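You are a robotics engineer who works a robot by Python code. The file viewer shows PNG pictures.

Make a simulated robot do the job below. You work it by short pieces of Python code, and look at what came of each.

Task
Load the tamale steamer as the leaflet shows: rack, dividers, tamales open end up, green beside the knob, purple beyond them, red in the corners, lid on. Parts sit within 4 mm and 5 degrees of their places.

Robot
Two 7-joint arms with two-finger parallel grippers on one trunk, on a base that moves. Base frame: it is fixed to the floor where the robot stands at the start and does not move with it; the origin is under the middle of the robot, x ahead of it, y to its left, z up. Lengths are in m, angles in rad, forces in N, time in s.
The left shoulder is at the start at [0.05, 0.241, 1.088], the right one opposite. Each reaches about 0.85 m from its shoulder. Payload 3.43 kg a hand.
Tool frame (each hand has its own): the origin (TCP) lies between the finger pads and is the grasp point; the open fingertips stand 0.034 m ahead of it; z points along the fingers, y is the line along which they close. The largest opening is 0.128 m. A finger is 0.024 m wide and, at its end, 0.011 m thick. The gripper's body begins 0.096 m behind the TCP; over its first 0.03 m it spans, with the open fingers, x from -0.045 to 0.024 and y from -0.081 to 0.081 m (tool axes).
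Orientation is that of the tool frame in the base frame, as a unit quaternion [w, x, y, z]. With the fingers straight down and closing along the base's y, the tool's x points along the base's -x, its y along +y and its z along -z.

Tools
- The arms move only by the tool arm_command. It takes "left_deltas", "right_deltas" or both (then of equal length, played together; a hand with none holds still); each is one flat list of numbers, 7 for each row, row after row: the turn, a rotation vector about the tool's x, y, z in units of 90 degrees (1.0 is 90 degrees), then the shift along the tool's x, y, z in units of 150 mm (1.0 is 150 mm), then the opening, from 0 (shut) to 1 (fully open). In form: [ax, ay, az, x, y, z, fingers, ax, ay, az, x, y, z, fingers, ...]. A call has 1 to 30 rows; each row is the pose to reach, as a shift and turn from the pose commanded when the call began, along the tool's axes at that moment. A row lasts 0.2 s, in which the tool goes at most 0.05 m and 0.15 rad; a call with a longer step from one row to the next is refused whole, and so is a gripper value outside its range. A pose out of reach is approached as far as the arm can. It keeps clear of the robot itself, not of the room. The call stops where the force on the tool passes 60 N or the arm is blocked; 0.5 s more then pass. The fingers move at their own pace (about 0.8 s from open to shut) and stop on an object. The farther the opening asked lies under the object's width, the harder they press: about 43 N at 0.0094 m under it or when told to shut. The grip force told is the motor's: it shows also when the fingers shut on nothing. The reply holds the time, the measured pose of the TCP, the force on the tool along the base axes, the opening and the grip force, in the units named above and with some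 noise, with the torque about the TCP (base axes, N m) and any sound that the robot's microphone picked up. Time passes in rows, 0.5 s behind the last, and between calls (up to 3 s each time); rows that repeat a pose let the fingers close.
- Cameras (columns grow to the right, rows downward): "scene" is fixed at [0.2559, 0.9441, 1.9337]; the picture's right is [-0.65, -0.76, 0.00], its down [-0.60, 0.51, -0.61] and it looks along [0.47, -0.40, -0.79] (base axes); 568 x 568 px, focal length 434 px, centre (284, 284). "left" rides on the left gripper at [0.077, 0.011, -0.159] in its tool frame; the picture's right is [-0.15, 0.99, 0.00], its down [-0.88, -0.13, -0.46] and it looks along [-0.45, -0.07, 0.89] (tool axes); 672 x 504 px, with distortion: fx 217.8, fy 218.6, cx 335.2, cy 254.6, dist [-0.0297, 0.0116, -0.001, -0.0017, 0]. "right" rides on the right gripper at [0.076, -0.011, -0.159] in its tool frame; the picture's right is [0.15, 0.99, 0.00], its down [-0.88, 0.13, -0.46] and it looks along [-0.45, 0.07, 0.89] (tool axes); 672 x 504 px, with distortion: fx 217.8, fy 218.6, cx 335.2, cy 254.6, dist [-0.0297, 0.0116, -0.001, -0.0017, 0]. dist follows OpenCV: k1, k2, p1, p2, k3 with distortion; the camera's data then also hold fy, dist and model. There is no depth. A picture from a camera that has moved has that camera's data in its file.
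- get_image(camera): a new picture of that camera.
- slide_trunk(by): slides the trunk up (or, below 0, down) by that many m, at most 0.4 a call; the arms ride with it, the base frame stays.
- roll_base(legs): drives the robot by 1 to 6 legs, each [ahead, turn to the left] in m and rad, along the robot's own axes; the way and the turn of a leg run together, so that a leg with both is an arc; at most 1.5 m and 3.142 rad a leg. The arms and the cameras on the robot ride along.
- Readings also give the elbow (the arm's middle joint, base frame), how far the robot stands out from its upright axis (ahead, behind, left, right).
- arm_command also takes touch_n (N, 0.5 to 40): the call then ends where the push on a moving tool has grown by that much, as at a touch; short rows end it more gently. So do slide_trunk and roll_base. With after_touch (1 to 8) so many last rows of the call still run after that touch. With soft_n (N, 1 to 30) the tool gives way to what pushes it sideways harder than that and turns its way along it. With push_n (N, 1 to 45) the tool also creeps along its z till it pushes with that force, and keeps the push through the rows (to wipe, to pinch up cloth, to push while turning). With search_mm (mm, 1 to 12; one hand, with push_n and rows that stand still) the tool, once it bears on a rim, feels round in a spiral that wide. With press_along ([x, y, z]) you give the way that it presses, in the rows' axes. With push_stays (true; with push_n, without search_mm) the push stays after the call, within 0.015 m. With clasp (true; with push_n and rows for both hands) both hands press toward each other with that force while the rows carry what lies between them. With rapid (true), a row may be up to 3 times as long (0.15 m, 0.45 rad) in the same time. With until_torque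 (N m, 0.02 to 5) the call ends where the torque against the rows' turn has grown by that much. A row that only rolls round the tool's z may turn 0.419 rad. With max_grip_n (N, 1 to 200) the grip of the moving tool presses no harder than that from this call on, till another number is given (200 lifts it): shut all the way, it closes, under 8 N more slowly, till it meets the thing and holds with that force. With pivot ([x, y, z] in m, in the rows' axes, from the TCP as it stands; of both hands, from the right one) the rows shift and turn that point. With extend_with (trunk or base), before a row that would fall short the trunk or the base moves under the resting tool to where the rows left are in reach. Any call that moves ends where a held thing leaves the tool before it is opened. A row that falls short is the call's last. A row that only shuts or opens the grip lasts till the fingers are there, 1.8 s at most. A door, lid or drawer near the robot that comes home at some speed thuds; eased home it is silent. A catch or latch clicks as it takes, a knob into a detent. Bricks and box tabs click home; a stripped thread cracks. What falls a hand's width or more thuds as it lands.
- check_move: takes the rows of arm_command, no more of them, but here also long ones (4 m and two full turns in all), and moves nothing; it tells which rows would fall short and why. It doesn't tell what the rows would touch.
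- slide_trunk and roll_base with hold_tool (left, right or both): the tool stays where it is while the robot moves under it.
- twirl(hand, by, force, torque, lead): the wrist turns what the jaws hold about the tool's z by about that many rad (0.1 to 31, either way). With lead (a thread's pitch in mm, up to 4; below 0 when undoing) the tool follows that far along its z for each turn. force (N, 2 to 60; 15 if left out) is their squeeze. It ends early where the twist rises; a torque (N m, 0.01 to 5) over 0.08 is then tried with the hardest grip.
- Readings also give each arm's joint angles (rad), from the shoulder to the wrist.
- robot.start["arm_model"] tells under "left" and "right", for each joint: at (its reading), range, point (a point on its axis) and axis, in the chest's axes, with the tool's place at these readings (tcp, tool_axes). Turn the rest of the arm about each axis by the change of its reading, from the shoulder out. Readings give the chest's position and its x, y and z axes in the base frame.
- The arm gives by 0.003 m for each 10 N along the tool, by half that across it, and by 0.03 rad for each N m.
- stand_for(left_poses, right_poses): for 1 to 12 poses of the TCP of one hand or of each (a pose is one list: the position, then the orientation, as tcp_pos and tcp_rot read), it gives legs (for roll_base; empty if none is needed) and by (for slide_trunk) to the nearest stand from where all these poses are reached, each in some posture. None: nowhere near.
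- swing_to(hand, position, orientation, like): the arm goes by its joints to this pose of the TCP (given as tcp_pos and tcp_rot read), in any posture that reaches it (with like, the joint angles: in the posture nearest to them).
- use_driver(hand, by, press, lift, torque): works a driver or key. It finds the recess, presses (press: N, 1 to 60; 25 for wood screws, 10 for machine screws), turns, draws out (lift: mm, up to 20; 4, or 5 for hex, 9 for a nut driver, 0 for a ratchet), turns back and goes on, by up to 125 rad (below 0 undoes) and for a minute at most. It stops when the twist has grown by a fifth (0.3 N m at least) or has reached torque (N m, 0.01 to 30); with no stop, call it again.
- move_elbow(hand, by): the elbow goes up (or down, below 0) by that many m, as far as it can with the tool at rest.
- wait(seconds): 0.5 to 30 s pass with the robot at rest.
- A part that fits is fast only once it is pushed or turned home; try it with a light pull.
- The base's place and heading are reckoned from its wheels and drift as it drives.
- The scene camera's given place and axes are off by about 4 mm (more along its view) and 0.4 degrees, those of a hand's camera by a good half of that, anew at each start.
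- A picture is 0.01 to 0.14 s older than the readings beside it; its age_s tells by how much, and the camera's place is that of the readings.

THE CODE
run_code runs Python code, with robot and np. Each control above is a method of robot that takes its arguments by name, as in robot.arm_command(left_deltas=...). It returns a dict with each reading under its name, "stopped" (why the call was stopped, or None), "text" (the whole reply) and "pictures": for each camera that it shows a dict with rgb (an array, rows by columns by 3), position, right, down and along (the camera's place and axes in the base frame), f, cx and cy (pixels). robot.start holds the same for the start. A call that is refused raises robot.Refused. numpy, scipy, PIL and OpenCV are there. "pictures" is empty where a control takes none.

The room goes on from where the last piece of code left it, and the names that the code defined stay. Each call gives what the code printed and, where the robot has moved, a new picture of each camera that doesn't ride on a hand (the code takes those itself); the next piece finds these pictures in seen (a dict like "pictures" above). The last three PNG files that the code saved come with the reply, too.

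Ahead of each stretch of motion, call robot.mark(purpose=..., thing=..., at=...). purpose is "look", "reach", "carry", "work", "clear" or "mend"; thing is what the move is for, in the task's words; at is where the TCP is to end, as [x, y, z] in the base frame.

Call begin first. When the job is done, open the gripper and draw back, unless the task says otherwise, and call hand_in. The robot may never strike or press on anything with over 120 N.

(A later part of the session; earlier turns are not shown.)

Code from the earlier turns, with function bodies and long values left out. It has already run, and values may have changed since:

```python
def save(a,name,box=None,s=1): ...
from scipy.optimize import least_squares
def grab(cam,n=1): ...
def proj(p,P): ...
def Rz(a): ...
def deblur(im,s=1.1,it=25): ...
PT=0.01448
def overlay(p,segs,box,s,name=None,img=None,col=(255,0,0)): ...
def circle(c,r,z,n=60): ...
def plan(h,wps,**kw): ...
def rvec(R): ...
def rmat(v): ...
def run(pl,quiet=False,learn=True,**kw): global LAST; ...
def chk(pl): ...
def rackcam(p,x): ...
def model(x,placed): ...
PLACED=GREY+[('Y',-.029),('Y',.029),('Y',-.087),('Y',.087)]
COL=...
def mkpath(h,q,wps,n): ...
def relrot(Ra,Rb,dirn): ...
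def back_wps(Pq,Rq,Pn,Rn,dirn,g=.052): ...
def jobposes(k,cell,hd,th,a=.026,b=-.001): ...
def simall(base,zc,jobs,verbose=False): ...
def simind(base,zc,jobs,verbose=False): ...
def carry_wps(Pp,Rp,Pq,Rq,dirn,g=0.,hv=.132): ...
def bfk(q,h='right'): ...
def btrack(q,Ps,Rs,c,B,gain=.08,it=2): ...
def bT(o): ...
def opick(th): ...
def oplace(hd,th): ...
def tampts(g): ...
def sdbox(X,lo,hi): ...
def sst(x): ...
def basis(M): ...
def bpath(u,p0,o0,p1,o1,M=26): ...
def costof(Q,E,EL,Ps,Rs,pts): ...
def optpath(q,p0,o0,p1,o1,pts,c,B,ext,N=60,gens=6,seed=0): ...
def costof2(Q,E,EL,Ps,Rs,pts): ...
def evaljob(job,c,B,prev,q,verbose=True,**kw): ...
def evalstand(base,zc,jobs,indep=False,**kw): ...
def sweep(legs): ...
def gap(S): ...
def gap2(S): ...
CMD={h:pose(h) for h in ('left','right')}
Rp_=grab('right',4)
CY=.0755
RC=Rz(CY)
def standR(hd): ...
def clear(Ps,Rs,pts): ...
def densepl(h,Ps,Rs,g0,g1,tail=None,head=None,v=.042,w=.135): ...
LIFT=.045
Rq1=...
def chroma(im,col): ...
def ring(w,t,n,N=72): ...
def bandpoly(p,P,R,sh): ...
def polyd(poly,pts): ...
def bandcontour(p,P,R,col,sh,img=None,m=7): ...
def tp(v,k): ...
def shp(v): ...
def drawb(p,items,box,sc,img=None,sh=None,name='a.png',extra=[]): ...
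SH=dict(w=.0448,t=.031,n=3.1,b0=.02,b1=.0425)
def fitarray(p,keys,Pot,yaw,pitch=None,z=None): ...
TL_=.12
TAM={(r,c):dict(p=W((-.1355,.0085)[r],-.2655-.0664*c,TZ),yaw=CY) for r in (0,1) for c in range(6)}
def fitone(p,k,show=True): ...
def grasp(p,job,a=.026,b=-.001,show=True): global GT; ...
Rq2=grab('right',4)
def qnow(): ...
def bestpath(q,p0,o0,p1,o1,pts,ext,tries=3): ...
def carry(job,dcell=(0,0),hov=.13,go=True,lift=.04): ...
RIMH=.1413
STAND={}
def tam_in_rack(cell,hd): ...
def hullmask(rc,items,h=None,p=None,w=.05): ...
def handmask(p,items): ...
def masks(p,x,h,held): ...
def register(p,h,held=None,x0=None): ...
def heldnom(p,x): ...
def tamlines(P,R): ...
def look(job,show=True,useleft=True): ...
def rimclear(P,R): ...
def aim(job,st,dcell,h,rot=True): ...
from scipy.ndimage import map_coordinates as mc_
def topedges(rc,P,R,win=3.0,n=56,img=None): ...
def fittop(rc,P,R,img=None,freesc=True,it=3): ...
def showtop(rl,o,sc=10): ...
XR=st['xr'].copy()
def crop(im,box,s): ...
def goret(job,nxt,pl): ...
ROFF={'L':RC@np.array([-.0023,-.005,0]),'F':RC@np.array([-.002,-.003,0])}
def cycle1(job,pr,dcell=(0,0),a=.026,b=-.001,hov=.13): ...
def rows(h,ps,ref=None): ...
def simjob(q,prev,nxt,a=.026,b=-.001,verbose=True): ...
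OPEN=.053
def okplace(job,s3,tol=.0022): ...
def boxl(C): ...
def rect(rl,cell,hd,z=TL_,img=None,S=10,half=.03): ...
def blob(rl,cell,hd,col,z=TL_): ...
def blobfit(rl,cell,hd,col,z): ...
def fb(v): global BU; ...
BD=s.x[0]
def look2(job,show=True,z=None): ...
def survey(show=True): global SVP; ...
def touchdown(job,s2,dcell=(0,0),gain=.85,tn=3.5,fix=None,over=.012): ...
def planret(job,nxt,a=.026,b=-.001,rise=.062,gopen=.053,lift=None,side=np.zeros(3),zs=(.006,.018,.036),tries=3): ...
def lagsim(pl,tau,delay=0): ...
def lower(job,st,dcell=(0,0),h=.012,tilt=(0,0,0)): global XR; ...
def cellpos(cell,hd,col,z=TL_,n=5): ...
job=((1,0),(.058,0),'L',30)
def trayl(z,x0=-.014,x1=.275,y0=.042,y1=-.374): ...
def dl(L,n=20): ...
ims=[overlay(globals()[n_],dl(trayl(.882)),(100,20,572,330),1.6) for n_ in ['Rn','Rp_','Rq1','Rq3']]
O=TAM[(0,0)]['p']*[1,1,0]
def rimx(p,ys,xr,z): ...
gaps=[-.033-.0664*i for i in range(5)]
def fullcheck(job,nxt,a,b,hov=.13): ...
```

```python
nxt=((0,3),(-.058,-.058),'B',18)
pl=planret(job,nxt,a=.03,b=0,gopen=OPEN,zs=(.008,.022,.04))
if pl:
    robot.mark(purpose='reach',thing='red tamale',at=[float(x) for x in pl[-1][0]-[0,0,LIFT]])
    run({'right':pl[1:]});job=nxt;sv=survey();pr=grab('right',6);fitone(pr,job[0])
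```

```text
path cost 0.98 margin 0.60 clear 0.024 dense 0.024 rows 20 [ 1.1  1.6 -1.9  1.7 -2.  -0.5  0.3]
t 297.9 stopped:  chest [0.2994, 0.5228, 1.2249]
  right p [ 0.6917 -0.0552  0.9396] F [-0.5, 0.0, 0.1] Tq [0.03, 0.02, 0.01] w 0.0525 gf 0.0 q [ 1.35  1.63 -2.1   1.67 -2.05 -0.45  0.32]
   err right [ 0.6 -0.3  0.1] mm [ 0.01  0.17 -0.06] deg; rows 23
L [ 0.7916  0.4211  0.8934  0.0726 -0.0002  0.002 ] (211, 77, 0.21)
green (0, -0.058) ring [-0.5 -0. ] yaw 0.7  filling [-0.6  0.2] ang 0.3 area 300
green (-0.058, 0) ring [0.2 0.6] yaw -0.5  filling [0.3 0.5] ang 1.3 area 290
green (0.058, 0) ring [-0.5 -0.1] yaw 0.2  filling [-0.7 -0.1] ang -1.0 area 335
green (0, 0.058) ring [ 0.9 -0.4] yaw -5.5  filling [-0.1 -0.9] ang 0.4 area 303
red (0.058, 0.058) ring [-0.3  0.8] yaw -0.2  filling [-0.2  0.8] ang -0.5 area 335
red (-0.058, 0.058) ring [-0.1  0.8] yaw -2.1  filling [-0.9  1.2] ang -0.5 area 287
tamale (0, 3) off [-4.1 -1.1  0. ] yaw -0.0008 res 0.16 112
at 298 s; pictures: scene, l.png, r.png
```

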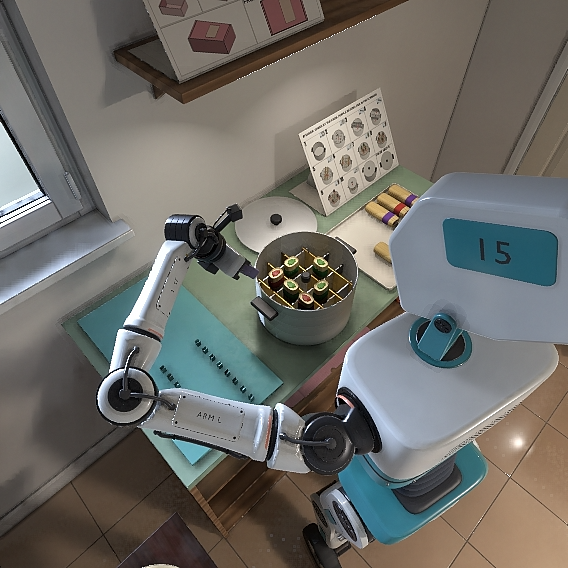

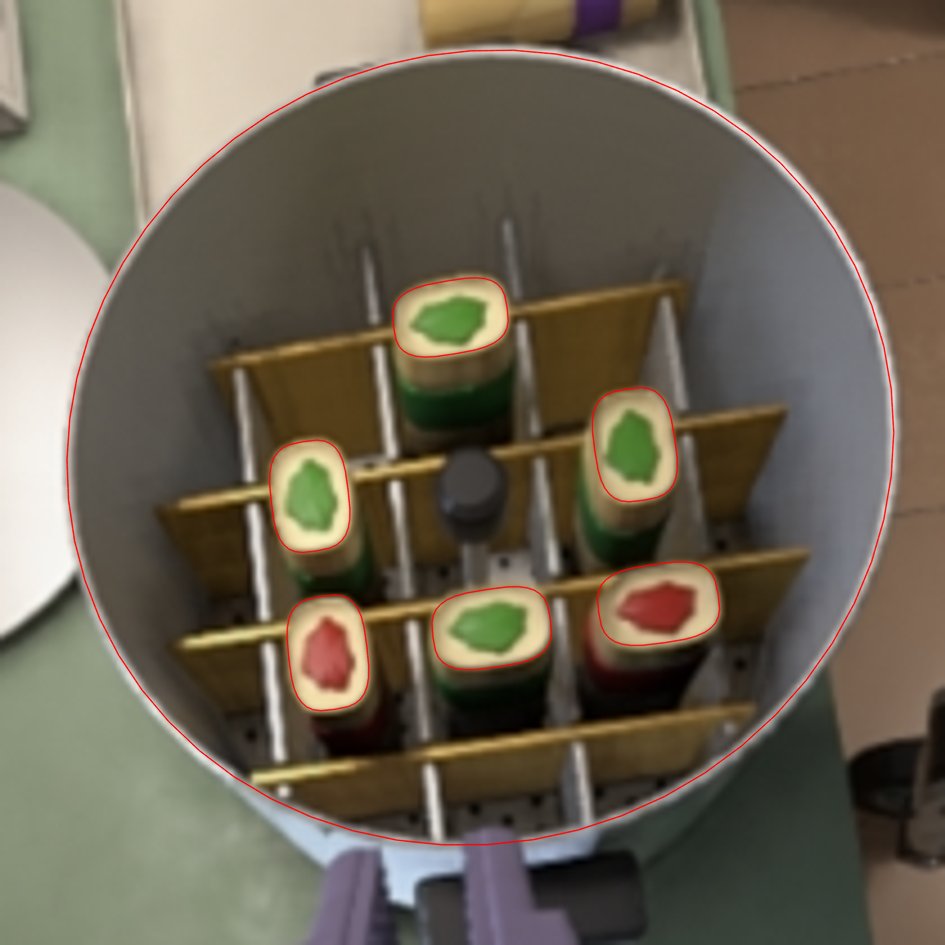

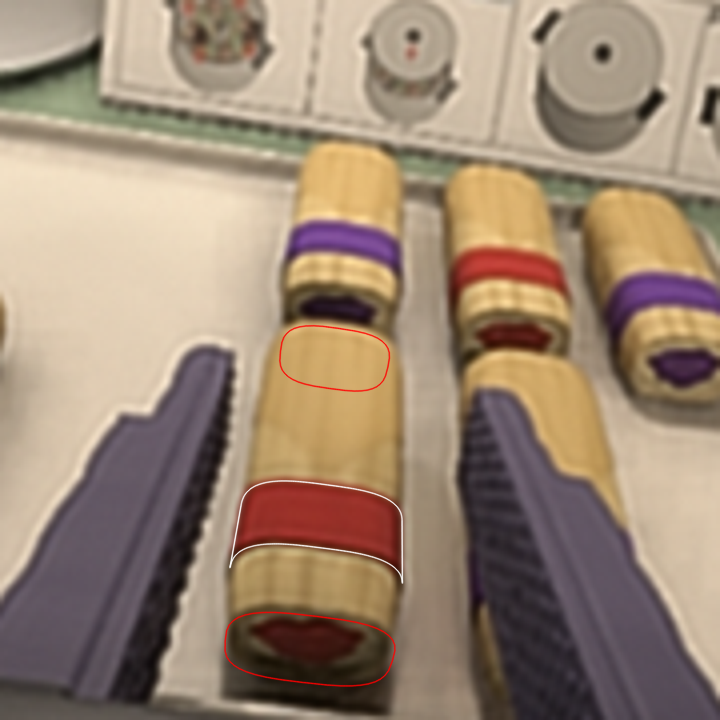

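```python
def fit3(p,k):
    img=deblur(p['rgb'],it=15);P0=TAM[k]['p'];ct=bandcontour(p,P0,RC,COL[k],SH,img,m=10)
    f=lambda v:np.r_[polyd(bandpoly(p,v[:3],Rz(v[3]),SH),ct),(v[3]-CY)/.01]
    s=least_squares(f,[*P0,CY],loss='soft_l1',f_scale=.3,x_scale=1e-3)
    print(k,'free fit',np.round((s.x[:3]-P0)@RC*1000,1),'res',round(float(np.median(abs(s.fun))),2));return s.x
for k in [(0,3),(1,3),(1,4),(1,5)]: fit3(pr,k);fitone(pr,k,False)
print('ref');fit3(Rq1,(0,5));fit3(Rq2,(0,5));fit3(Rq1,(0,3));fit3(Rq1,(1,3));fit3(Rq1,(1,4))
```

```text
Traceback (most recent call last):
  File "code139", line 6, in <module>
    for k in [(0,3),(1,3),(1,4),(1,5)]: fit3(pr,k);fitone(pr,k,False)
                                        ~~~~^^^^^^
  File "code139", line 4, in fit3
    s=least_squares(f,[*P0,CY],loss='soft_l1',f_scale=.3,x_scale=1e-3)
  File "code139", line 3, in <lambda>
    f=lambda v:np.r_[polyd(bandpoly(p,v[:3],Rz(v[3]),SH),ct),(v[3]-CY)/.01]
                     ~~~~~^^^^^^^^^^^^^^^^^^^^^^^^^^^^^^^^^^
  File "code82", line 18, in polyd
    A=poly;Bv=np.roll(poly,-1,0)-poly;D=pts[:,None]-A[None];t=np.clip((D*Bv).sum(2)/np.maximum((Bv*Bv).sum(1),1e-12),0,1)
              ~~~~~~~^^^^^^^^^^^
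numpy.exceptions.AxisError: axis 0 is out of bounds for array of dimension 0
at 298 s; pictures: none, as the robot has not moved
```

```python
def fit3(p,k):
    img=deblur(p['rgb'],it=15);P0=TAM[k]['p'];ct=bandcontour(p,P0,RC,COL[k],SH,img,m=10);o=[];x=np.array([0,0,0.])
    for dz in (-.006,-.004,-.002,0,.002,.004,.006):
        f=lambda v:np.r_[polyd(bandpoly(p,P0+[v[0],v[1],dz],Rz(CY+v[2]),SH),ct),v[2]/.01]
        try: s=least_squares(f,[1e-3,1e-3,1e-3],loss='soft_l1',f_scale=.3,x_scale=1e-3);o.append((dz,s.cost,*(np.r_[s.x[:2],0]@RC)[:2]))
        except Exception: pass
    o=np.array(o);c=np.polyfit(o[:,0],o[:,1],2);z=-c[1]/2/c[0]
    print(k,'dz %.1f dx %.1f dy %.1f'%(z*1000,np.interp(z,o[:,0],o[:,2])*1000,np.interp(z,o[:,0],o[:,3])*1000),np.round(o[:,1],1))
for k in [(0,3),(1,3),(1,4)]: fit3(pr,k)
print('ref');fit3(Rq1,(0,5));fit3(Rq2,(0,5));fit3(Rq1,(0,3))
```

```text
(0, 3) dz -3.1 dx -1.1 dy -1.3 [ 4.   2.4  2.5  3.9  6.3  9.2 12.9]
(1, 3) dz -2.7 dx 0.6 dy -1.8 [ 4.9  3.9  2.9  2.   1.4 53.3 53.8]
(1, 4) dz -3.3 dx 1.2 dy -2.4 [ 1.   1.4  2.1  2.9  3.9 50.2 50. ]
ref
(0, 5) dz -1.3 dx -0.4 dy 0.3 [4.3 2.3 1.3 1.4 2.9 5.2 8. ]
(0, 5) dz 0.9 dx -0.6 dy 1.9 [16.1 10.5  5.6  2.4  2.3  5.4 10.7]
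(0, 3) dz 0.4 dx -0.9 dy -0.1 [9.5 6.2 3.9 2.9 3.5 5.2 7.8]
at 298 s; pictures: none, as the robot has not moved
```

```python
TZ0=.884;TZ=.8815
ROFF['B']=RC@np.array([-.001,-.002,0])
try: st=cycle1(job,pr,(0,-.002),a=.03,b=0)
finally: TZ=TZ0
```

```text
tamale (0, 3) off [-1.7 -1.2 -2.5] yaw -0.0014 res 0.18 112
t 300.3 stopped:  chest [0.2994, 0.5229, 1.2249]
  right p [ 0.6894 -0.0555  0.8913] F [0.6, -0.1, -0.5] Tq [-0.02, 0.03, 0.01] w 0.0454 gf 25.5 q [ 1.25  1.5  -2.17  1.55 -1.9  -0.62  0.2 ]
   err right [-0.2 -1.8  0.1] mm [0.04 0.17 0.07] deg; rows 6
path cost 1.65 margin 0.12 clear 0.015 [ 2.   0.2 -1.8  1.1 -1.   1.9  0.6]
t 305.0 stopped:  chest [0.2995, 0.5227, 1.2252]
  right p [0.7502 0.3526 1.1479] F [0.1, 0.4, -1.6] Tq [0.03, -0.02, -0.04] w 0.0453 gf 25.0 q [ 1.99  0.21 -1.81  1.1  -0.96  1.88  0.64]
   err right [ 0.4 -0.8  1.1] mm [-0.03 -0.15 -0.14] deg; rows 20
reg R [ 0.79735  0.41608  0.89597  0.06875 -0.00053  0.00063] (165, 61, 0.21) L [ 0.79164  0.42112  0.89364  0.07266 -0.00008  0.00196] (198, 69, 0.2)
tamale top vs place: nominal [ -1.   -3.7 128.7] seen [ -0.1  -3.8 128.1] mm  turn [-0.  -0.6  0.3] views 2 res 0.26
at 305 s; pictures: scene, a.png
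```

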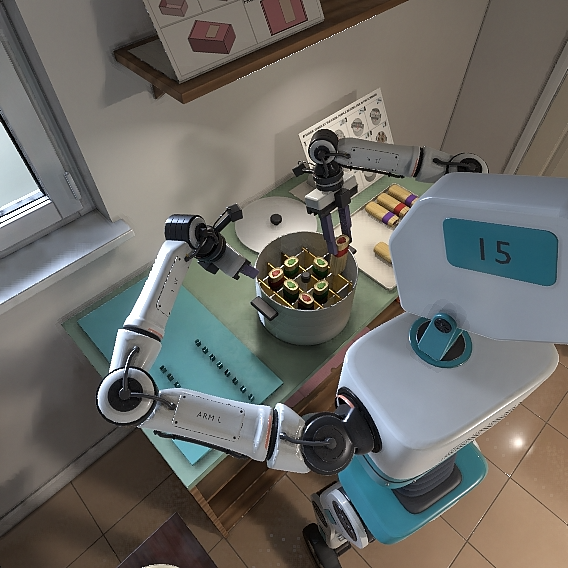

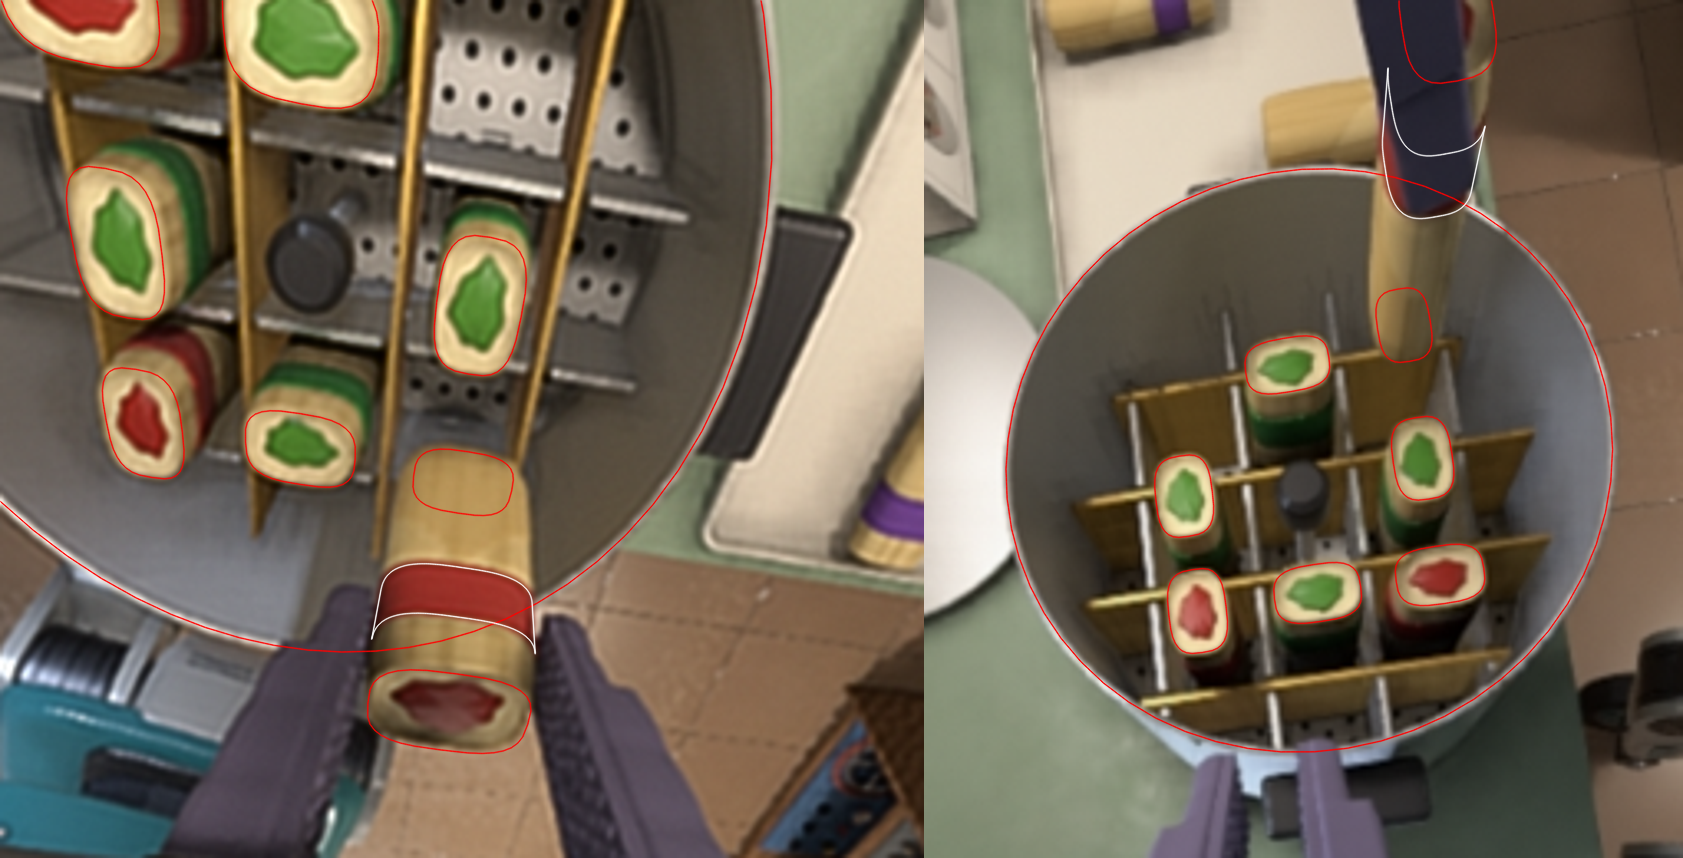

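```python
def look3(job,st,nb=(),show=True):
    global XR
    k,cell,hd,th=job;pr=grab('right',6);xr,ir=register(pr,'right',heldnom(pr,XR),x0=XR);XR=xr;P0,R0=heldnom(pr,xr);rr=rackcam(pr,xr)
    P1=P0+R0@st['R0'].T@(st['P']-st['P0']);R1_=R0@st['R0'].T@st['R'];Pw,Rw=tam_in_rack(cell,hd)
    o=fittop(rr,P1,R1_)
    print('R',np.round(xr[[0,1,2,3,5,6]],4),ir,'nominal',np.round((P0-Pw)*1000,1),'in hand',np.round((P1-Pw)*1000,1),'turn',np.round(np.degrees(rvec(R1_@Rw.T)),1),'foot',np.round((P1+R1_[:,0]*TL_-Pw)[:2]*1000,1))
    b_=blobfit(rr,cell,hd,COL[k],P1[2]-BD);print('  own top: ring',np.round((o[0]-Pw)[:2]*1000,1),'filling',np.round(b_[0]*1000,1),np.round(b_[1:],1))
    for c_ in nb:
        col='purple' if max(map(abs,c_))>.1 else 'red' if min(map(abs,c_))>.01 else 'green'
        try: b_=blobfit(rr,c_,STAND[c_],col,TL_-BD);print('  neighbour',c_,np.round(b_[0]*1000,1),np.round(b_[1:],1))
        except Exception as e: print('  neighbour',c_,'not seen')
    if show:
        ex=tamlines(P1,R1_)+[circle((0,0),.1377,RIMH)]+model(np.array([0,0,0,0,PT,0,0.]),PLACED)
        for c_,h_ in STAND.items(): ex+=tamlines(*tam_in_rack(c_,h_))[:1]
        a=drawb(rr,[(P1,R1_)],(170,60,470,310),3.4,deblur(pr['rgb'],it=12),name=None,extra=ex)
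        pl_=grab('left',4);rl=rackcam(pl_,register(pl_,'left',(P0,R0))[0]);b=drawb(rl,[(P1,R1_)],(250,30,440,230),4.25,name=None,extra=tamlines(P1,R1_)[:1]);save(np.hstack([a,b]),'a.png')
    return dict(P=P1,R=R1_,xr=xr,P0=P0,R0=R0,rr=rr,rl=rl if show else None)
def lower(job,st,dcell=(0,0),h=.012,tilt=(0,0,0),lk=None):
    global XR
    XR=st['xr'].copy();s_=dict(st);s_['R']=rmat(-np.radians(np.array(tilt,float)))@st['R'];P1,R1=aim(job,s_,dcell,h);P,R=CMD['right']
    pl=plan('right',[(np.r_[P1[:2],P[2]-.03],R1,0,.012),(P1,R1,0)],v=.025)
    assert chk({'right':pl});run({'right':pl},learn=False);return (lk or look2)(job)
lk=lambda j:look3(j,st,nb=[(-.058,0),(0,-.058)])
s2=lower(job,st,(0,-.002),.04,lk=lk)
```

```text
t 306.4 stopped:  chest [0.2995, 0.5228, 1.2252]
  right p [0.7482 0.3534 1.0581] F [0.6, -0.1, -2.3] Tq [0.02, -0.02, 0.01] w 0.0453 gf 25.6 q [ 1.85  0.25 -1.86  1.21 -1.04  1.72  0.67]
   err right [-1.7 -1.4 -0.9] mm [ 0.1  -0.23  0.3 ] deg; rows 5
R [ 0.7971  0.4166  0.8986  0.0692 -0.0027  0.0002] (139, 49, 0.31) nominal [-2.8 -3.  39. ] in hand [-1.9 -3.1 38.5] turn [ 0.3 -0.1  0.2] foot [-1.8 -2.4]
  own top: ring [ 0.1 -3.2] filling [-0.8 -2.8] [ -1.8 317.8]
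  neighbour (-0.058, 0) [1.  0.6] [  3.4 296.8]
  neighbour (0, -0.058) [ 0.  -0.4] [  0.4 322.6]
at 306 s; pictures: scene, a.png
```

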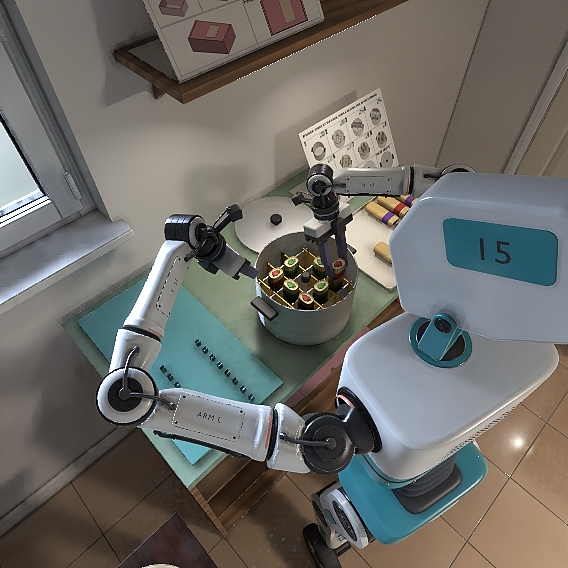

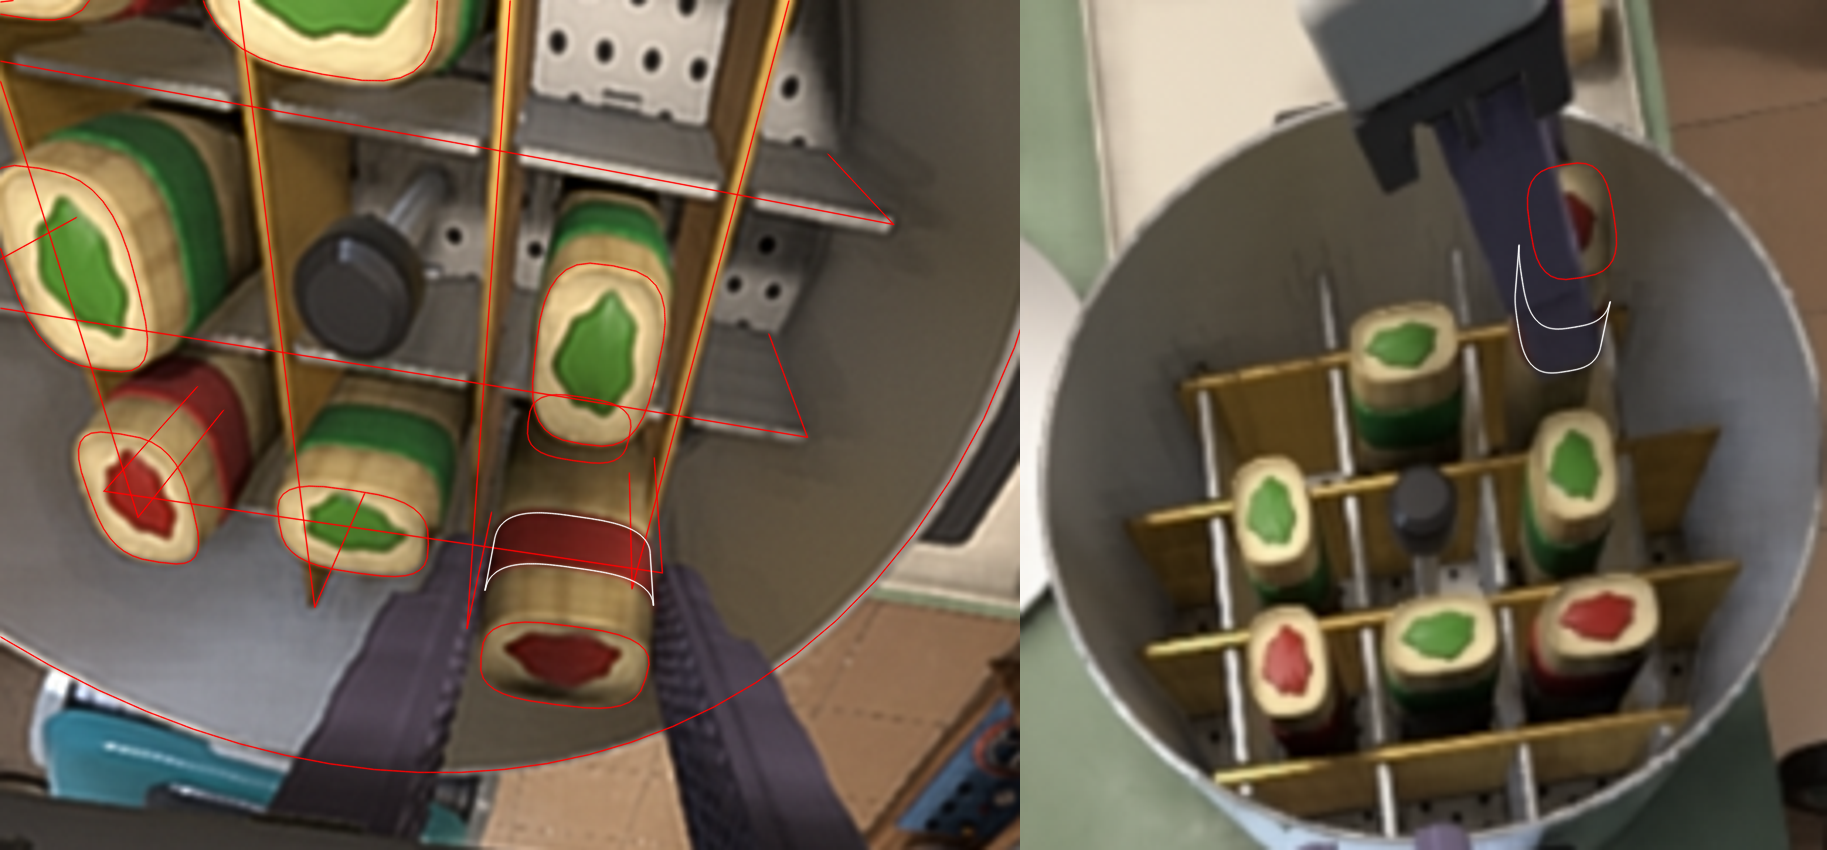

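```python
def touchdown(job,s2,dcell=(0,0),gain=.85,tn=3.5,fix=None,over=.012,lk=None):
    k,cell,hd,th=job;Pw,Rw=tam_in_rack(cell,hd);e=(s2['P']-Pw) if fix is None else np.array(fix);h=s2['P0'][2]-TL_
    dxy=RC@np.r_[gain*(np.array(dcell)-e[:2]),0];P,R=CMD['right']
    zs=list(np.arange(.004,h-.002,.005))+[h-.0015,h+.0005,h+.002,h+.0035,h+.005,h+.0065,h+.008]
    run({'right':[(P+dxy*min(1,z/min(over,h*.4))+[0,0,-z],R,0) for z in zs]},learn=False,touch_n=tn);return (lk or look2)(job)
s3=touchdown(job,s2,(0,-.0017),fix=(-.0015,-.003,0),lk=lk)
```

```text
t 309.3 stopped: stopped in row 12 (right hand): the force on the tool changed by as much as was asked; the chest [0.2994, 0.5228, 1.2252]
  right p [0.7504 0.3567 1.0191] F [0.4, 0.2, 0.2] Tq [-0.01, -0.08, 0.03] w 0.0453 gf 25.3 q [ 1.79  0.24 -1.88  1.22 -1.08  1.66  0.67]
   err right [-0.7  0.7  0. ] mm [ 0.01 -0.23  0.43] deg; rows 14
R [ 0.7977  0.4169  0.8976  0.0714 -0.0028 -0.0008] (105, 29, 0.2) nominal [-1.1 -1.1  0. ] in hand [-0.2 -1.2 -0.5] turn [ 0.3 -0.   0.2] foot [-0.2 -0.7]
  own top: ring [ 2.  -1.2] filling [ 0.8 -1. ] [ -0.3 311.1]
  neighbour (-0.058, 0) [0.7 1.3] [ -3.3 304.6]
  neighbour (0, -0.058) [ 0.3 -0.5] [  0.7 325.5]
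at 309 s; pictures: scene, a.png
```

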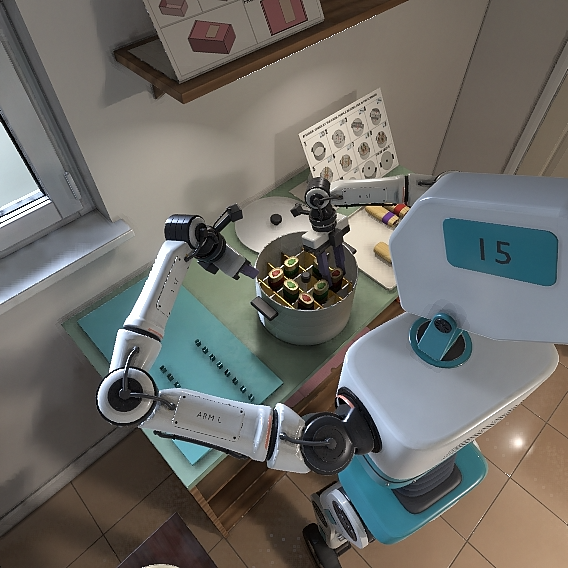

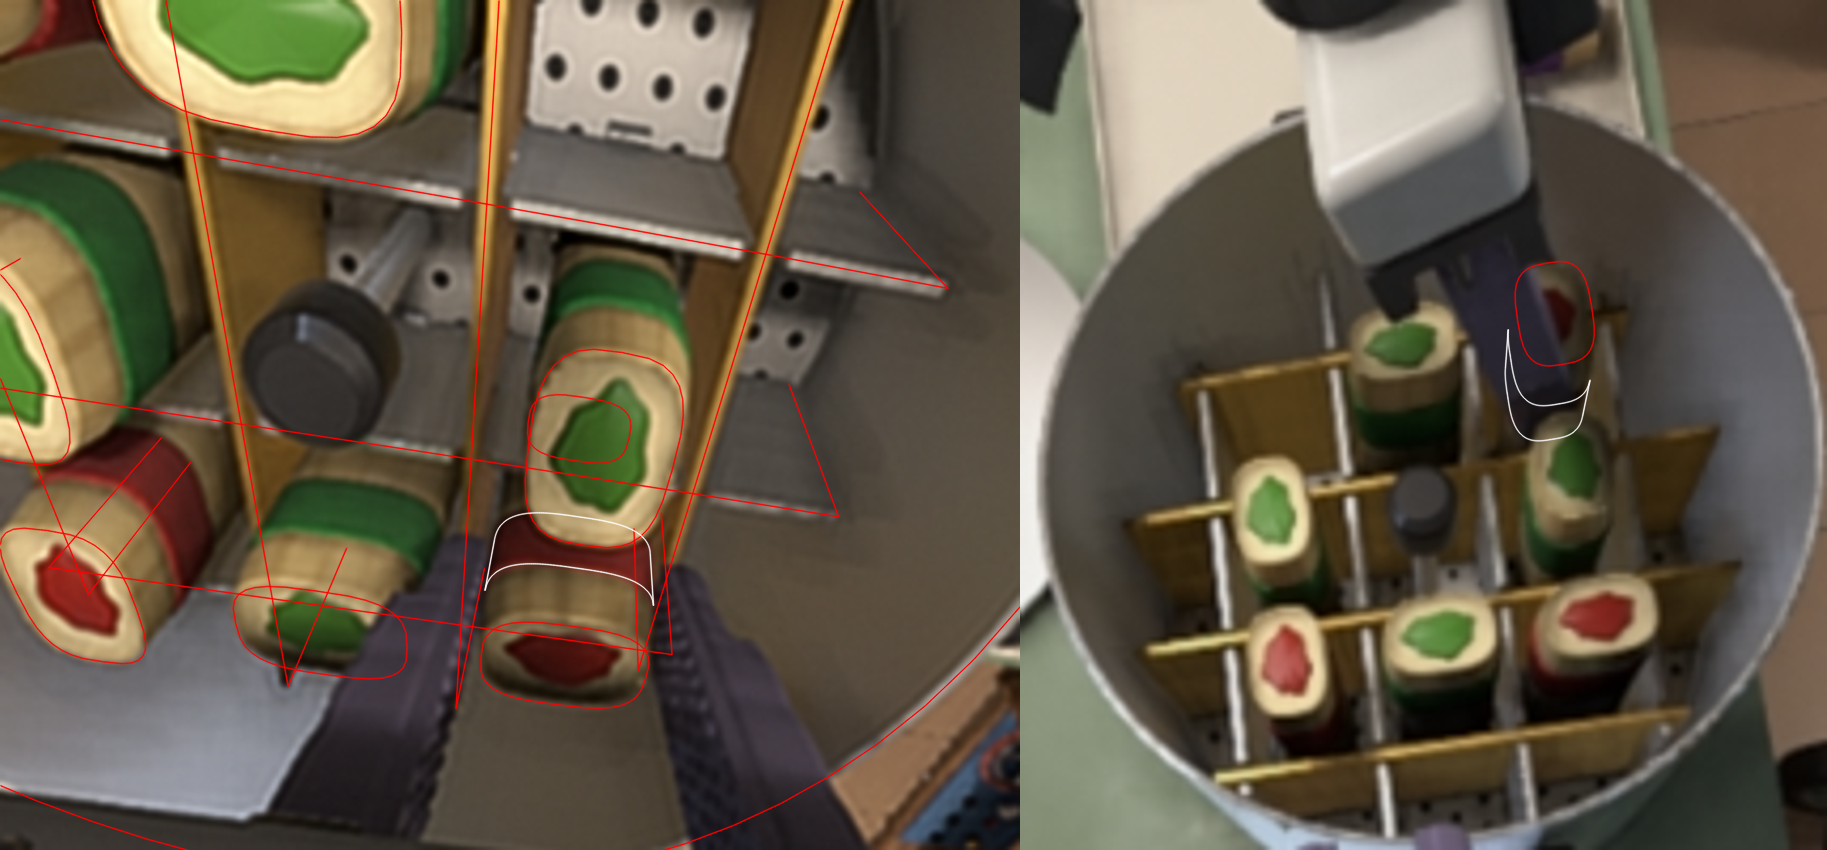

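```python
nxt=((1,4),(.058,-.058),'R',30)
pl=planret(job,nxt,a=.028,b=.003,gopen=.049,rise=.068,zs=(.003,.009,.018,.029,.042))
cellpos((-.058,0),'F','green')
if pl:
    robot.mark(purpose='clear',thing='red tamale',at=[float(x) for x in pl[5][0]])
    run({'right':pl[:1]},learn=False);e,rl=cellpos((-.058,0),'F','green');s4=look3(job,st,nb=[(-.058,0),(0,-.058)])
```

```text
path cost 0.95 margin 0.22 clear 0.016 dense 0.019 rows 16 [ 1.   1.2 -1.2  1.1 -0.7  0.4 -1.1]
green (-0.058, 0) ring [1.5 0.6] yaw -22.6  filling [-0.   0.7] ang 0.2 area 303
t 310.0 stopped:  chest [0.2994, 0.5228, 1.2252]
  right p [0.7504 0.3568 1.019 ] F [-0.1, -0.5, 0.2] Tq [-0.03, -0.01, 0.02] w 0.0494 gf 0.0 q [ 1.79  0.24 -1.88  1.22 -1.08  1.66  0.67]
   err right [-0.7  0.8 -0.1] mm [ 0.01 -0.23  0.43] deg; rows 1
green (-0.058, 0) ring [3.4 1.7] yaw -9.9  filling [-0.1  0.7] ang 0.6 area 305
R [ 0.7978  0.4169  0.8975  0.0717 -0.0028 -0.0008] (103, 29, 0.2) nominal [-1.1 -1.1  0. ] in hand [-0.2 -1.2 -0.5] turn [ 0.2 -0.   0.2] foot [-0.1 -0.7]
  own top: ring [ 1.9 -0.7] filling [ 0.2 -0.3] [  0.5 305.3]
  neighbour (-0.058, 0) [0.9 2.1] [-17.8 280.8]
  neighbour (0, -0.058) [ 0.3 -0.5] [  0.7 326. ]
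at 310 s; pictures: scene, a.png
```

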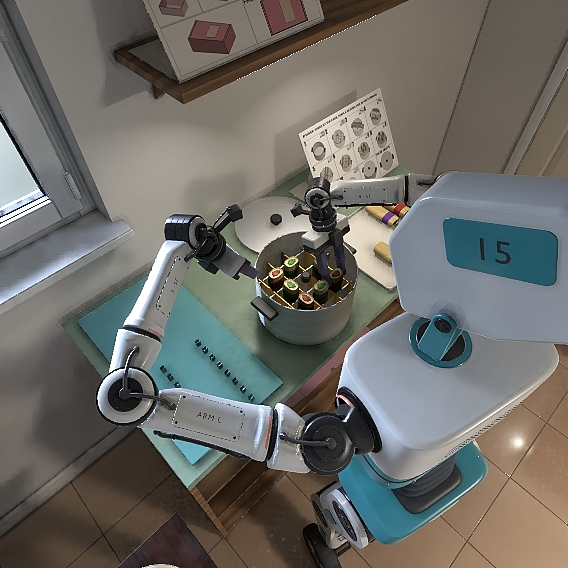

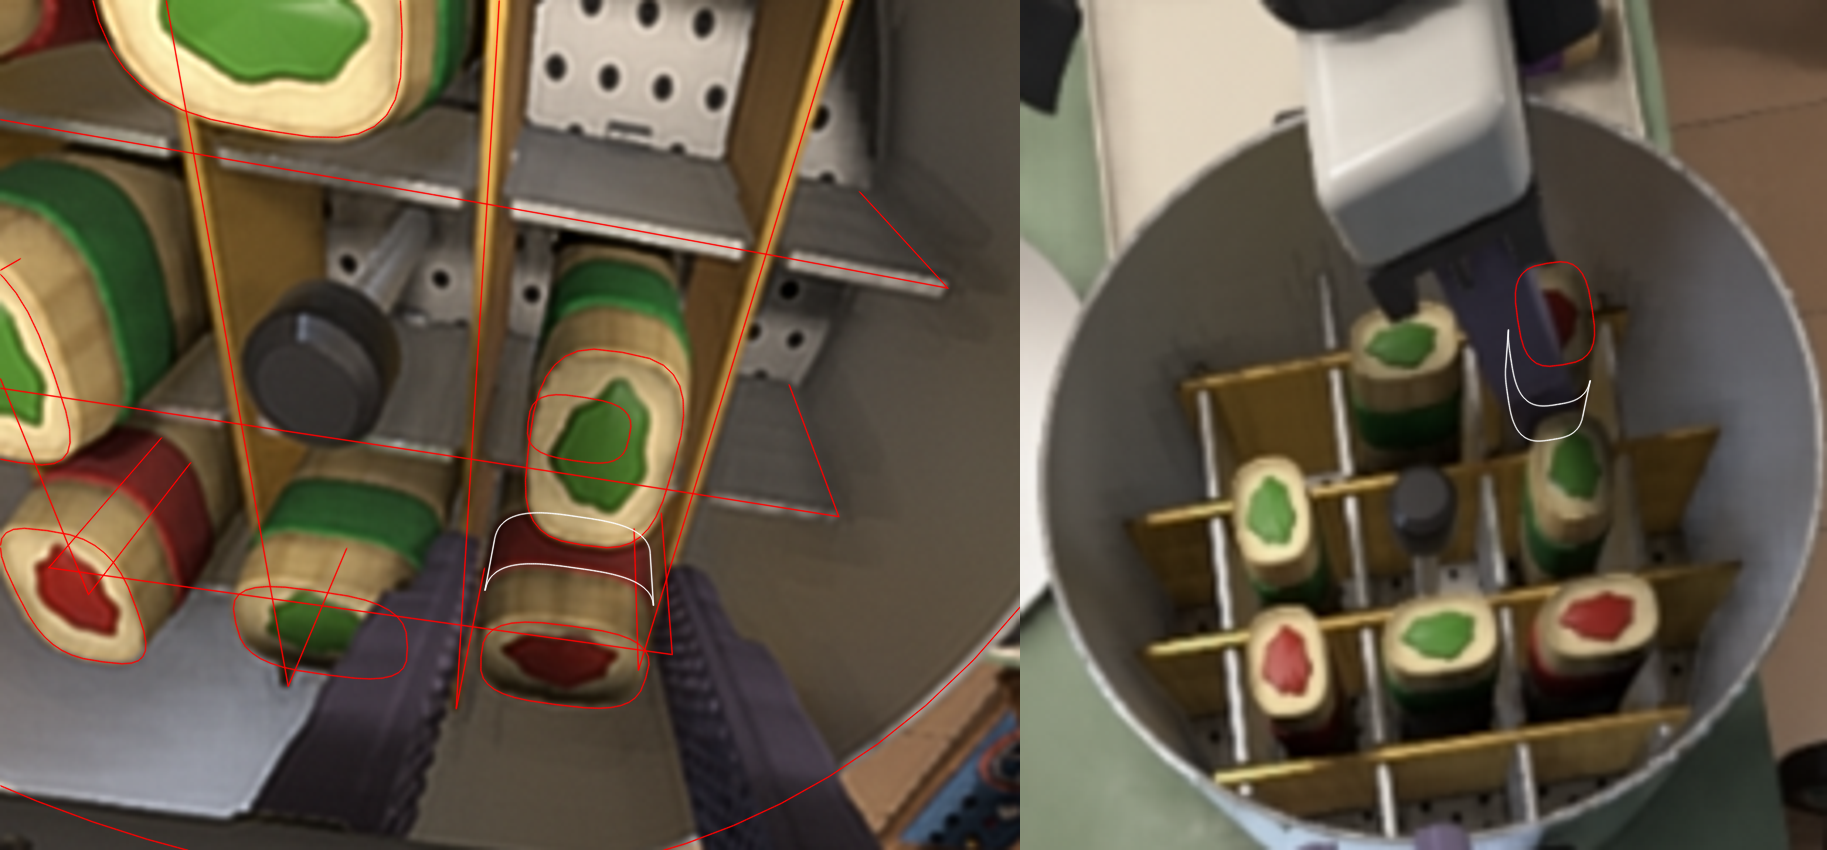

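```python
STAND[job[1]]=job[2]
robot.mark(purpose='reach',thing='red tamale',at=[float(x) for x in pl[-1][0]-[0,0,LIFT]])
run({'right':pl[1:]});job=nxt;sv=survey();pr=grab('right',6);fitone(pr,job[0]);fit3(pr,job[0])
```

```text
t 314.6 stopped:  chest [0.2989, 0.5241, 1.2277]
  right p [ 0.8421 -0.1107  0.9473] F [0.3, -0.5, 0.3] Tq [-0.02, 0.0, -0.02] w 0.0532 gf 0.0 q [ 1.02  1.19 -1.32  1.06 -0.64  0.41 -1.15]
   err right [ 1.5 -0.5 -1.7] mm [-0.03  0.2   0.3 ] deg; rows 21
L [0.7916 0.4212 0.8934 0.0724 0.0002 0.0018] (198, 78, 0.2)
green (0, -0.058) ring [-0.5 -0. ] yaw 0.8  filling [-0.5  0.2] ang 1.1 area 299
green (-0.058, 0) ring [0.4 0.4] yaw 0.8  filling [0.4 0.6] ang 0.3 area 292
green (0.058, 0) ring [-0.5 -0.1] yaw 0.2  filling [-0.7 -0.1] ang -0.8 area 335
green (0, 0.058) ring [ 0.9 -0.3] yaw -5.1  filling [-0.  -0.9] ang 0.4 area 302
red (0.058, 0.058) ring [-0.3  0.8] yaw -0.4  filling [-0.1  0.9] ang -0.1 area 336
red (-0.058, 0.058) ring [-0.1  0.8] yaw -2.0  filling [-0.8  1.2] ang -0.7 area 287
red (-0.058, -0.058) ring [ 0.6 -0.1] yaw -0.1  filling [ 0.4 -0.3] ang -3.4 area 283
tamale (1, 4) off [-1.6  0.7  0. ] yaw -0.0006 res 0.18 111
(1, 4) dz -2.5 dx 0.1 dy 0.6 [ 4.3  3.   2.8  3.6  5.1  7.3 10. ]
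at 315 s; pictures: scene, l.png, r.png
```

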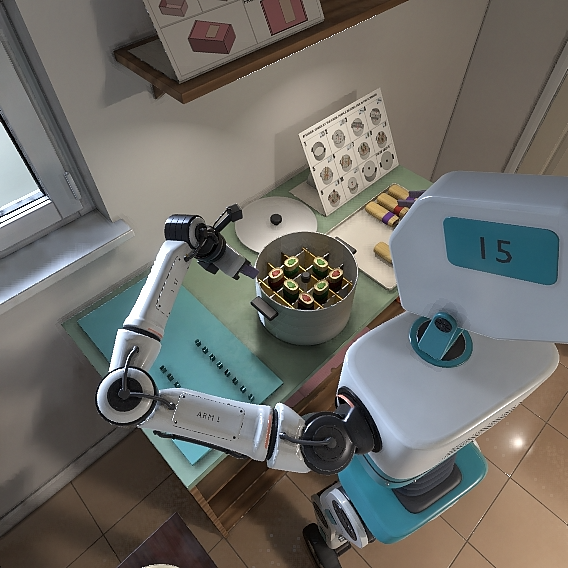

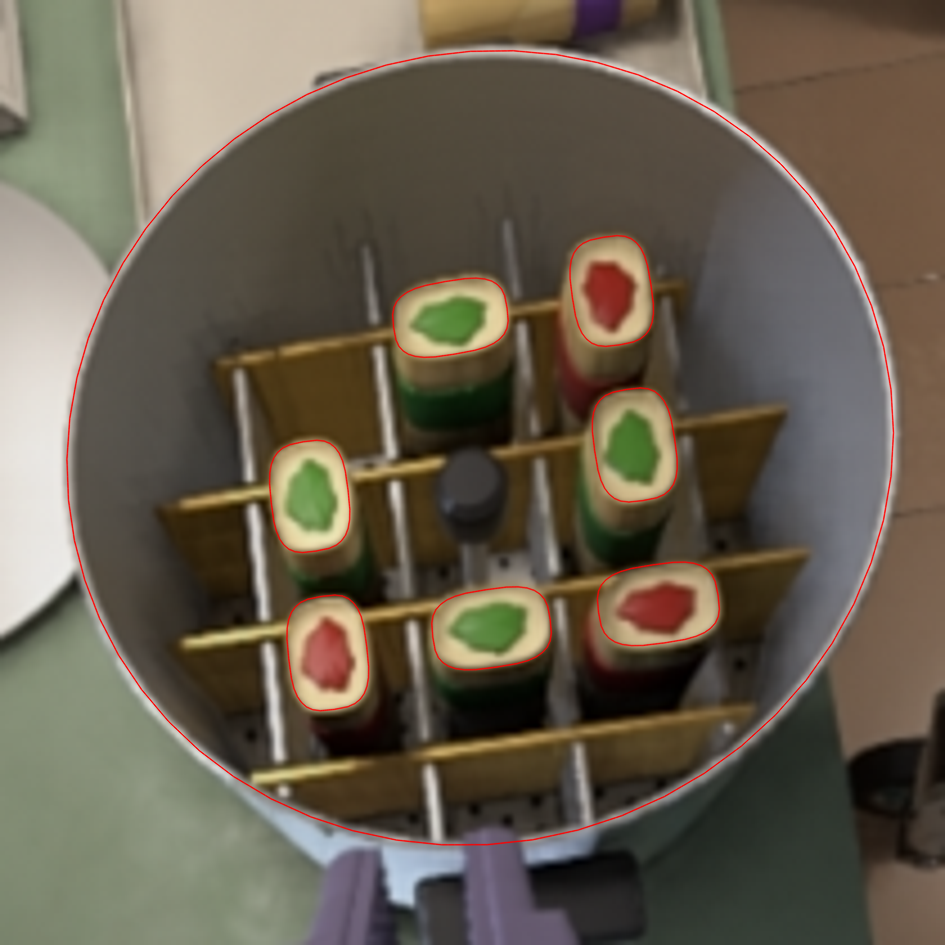

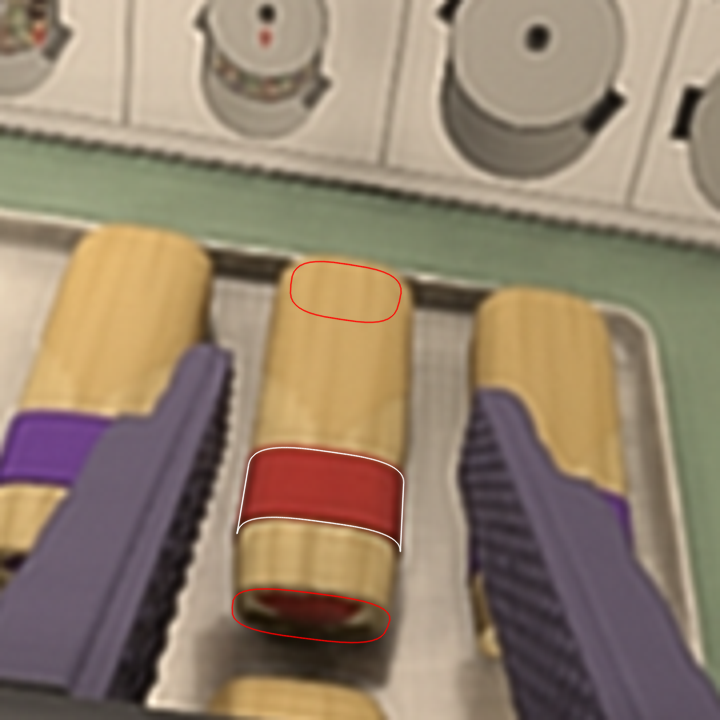

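```python
TZ=.883;ROFF['R']=RC@np.array([-.001,.001,0]);ROFF['B']=RC@np.array([-.001,0,0])
try: st=cycle1(job,pr,(.001,0),a=.028,b=.003)
finally: TZ=TZ0
```

```text
tamale (1, 4) off [-0.9  0.7 -1. ] yaw -0.0005 res 0.21 111
t 316.7 stopped:  chest [0.2989, 0.524, 1.2277]
  right p [ 0.8396 -0.1079  0.901 ] F [-0.6, 0.7, 0.2] Tq [-0.01, 0.01, 0.01] w 0.0453 gf 16.3 q [ 0.87  1.11 -1.19  0.96 -0.53  0.41 -1.33]
   err right [-0.9  1.1 -1.3] mm [ 0.09  0.16 -0.23] deg; rows 6
path cost 1.70 margin 0.11 clear 0.015 [ 1.9 -0.3 -1.9  0.6 -1.5  1.9 -1.1]
t 321.5 stopped:  chest [0.2997, 0.5227, 1.2228]
  right p [0.8537 0.3859 1.1475] F [-1.0, 1.0, 0.4] Tq [0.08, 0.01, 0.0] w 0.0451 gf 25.0 q [ 1.95 -0.29 -1.96  0.57 -1.42  1.89 -1.09]
   err right [-0.4 -0.5  1.6] mm [ 0.24 -0.07  0.06] deg; rows 20
reg R [ 0.79365  0.42366  0.89632  0.07066 -0.00021 -0.00032] (114, 49, 0.21) L [ 0.79165  0.42121  0.89358  0.07217 -0.00082  0.00096] (171, 73, 0.2)
tamale top vs place: nominal [  1.7  -1.3 129.5] seen [  2.   -1.2 129.1] mm  turn [0.4 0.  0.4] views 2 res 0.39
at 322 s; pictures: scene, a.png
```

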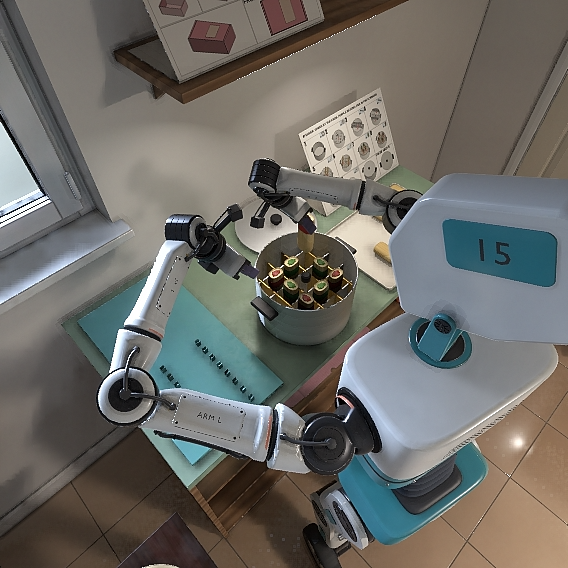

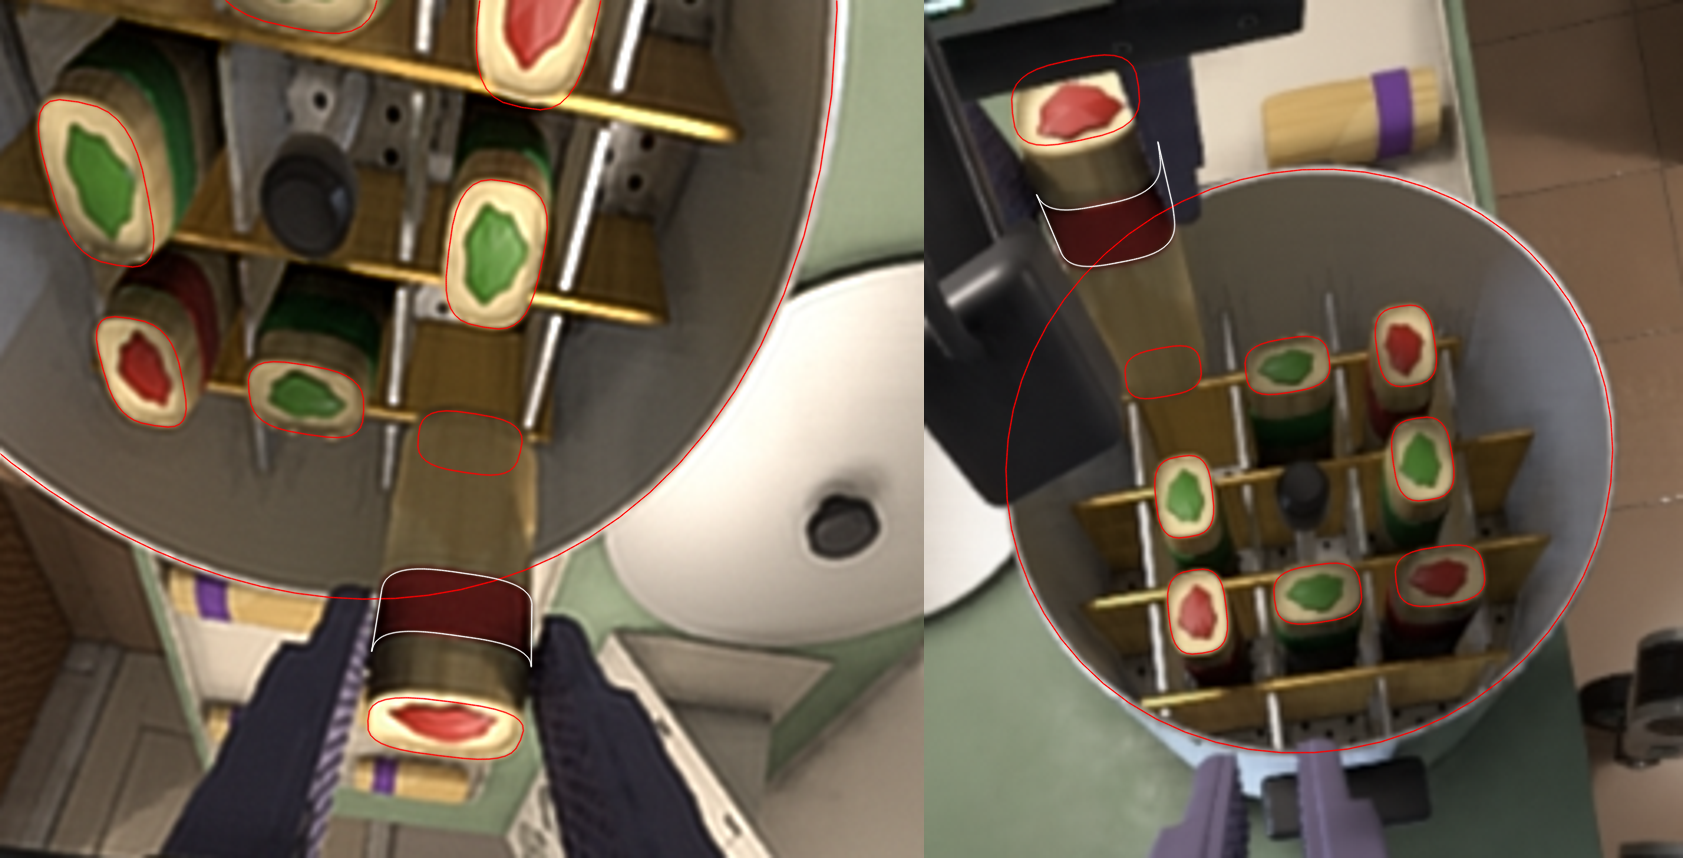

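```python
lk=lambda j:look3(j,st,nb=[(.058,0),(0,-.058)])
s2=lower(job,st,(.001,0),.04,tilt=(0,.4,0),lk=lk)
```

```text
t 323.0 stopped:  chest [0.299, 0.5235, 1.2265]
  right p [0.8527 0.3877 1.0554] F [-1.1, 0.2, -0.5] Tq [0.04, 0.0, -0.02] w 0.0451 gf 25.3 q [ 1.78 -0.26 -1.94  0.69 -1.53  1.79 -0.96]
   err right [-0.4  0.4 -2. ] mm [-0.11  0.25 -0.11] deg; rows 5
R [ 0.7937  0.4227  0.8969  0.0715  0.0008 -0.0014] (89, 45, 0.19) nominal [ 2.   0.2 38.8] in hand [ 2.3  0.3 38.3] turn [-0.2  0.7 -0.2] foot [ 0.9 -0.1]
  own top: ring [2.2 1.4] filling [1.7 0.9] [  0.9 305.8]
  neighbour (0.058, 0) [-0.7  0.5] [ -1.4 347.8]
  neighbour (0, -0.058) [-0.9  0.4] [  2.  292.6]
at 323 s; pictures: scene, a.png
```

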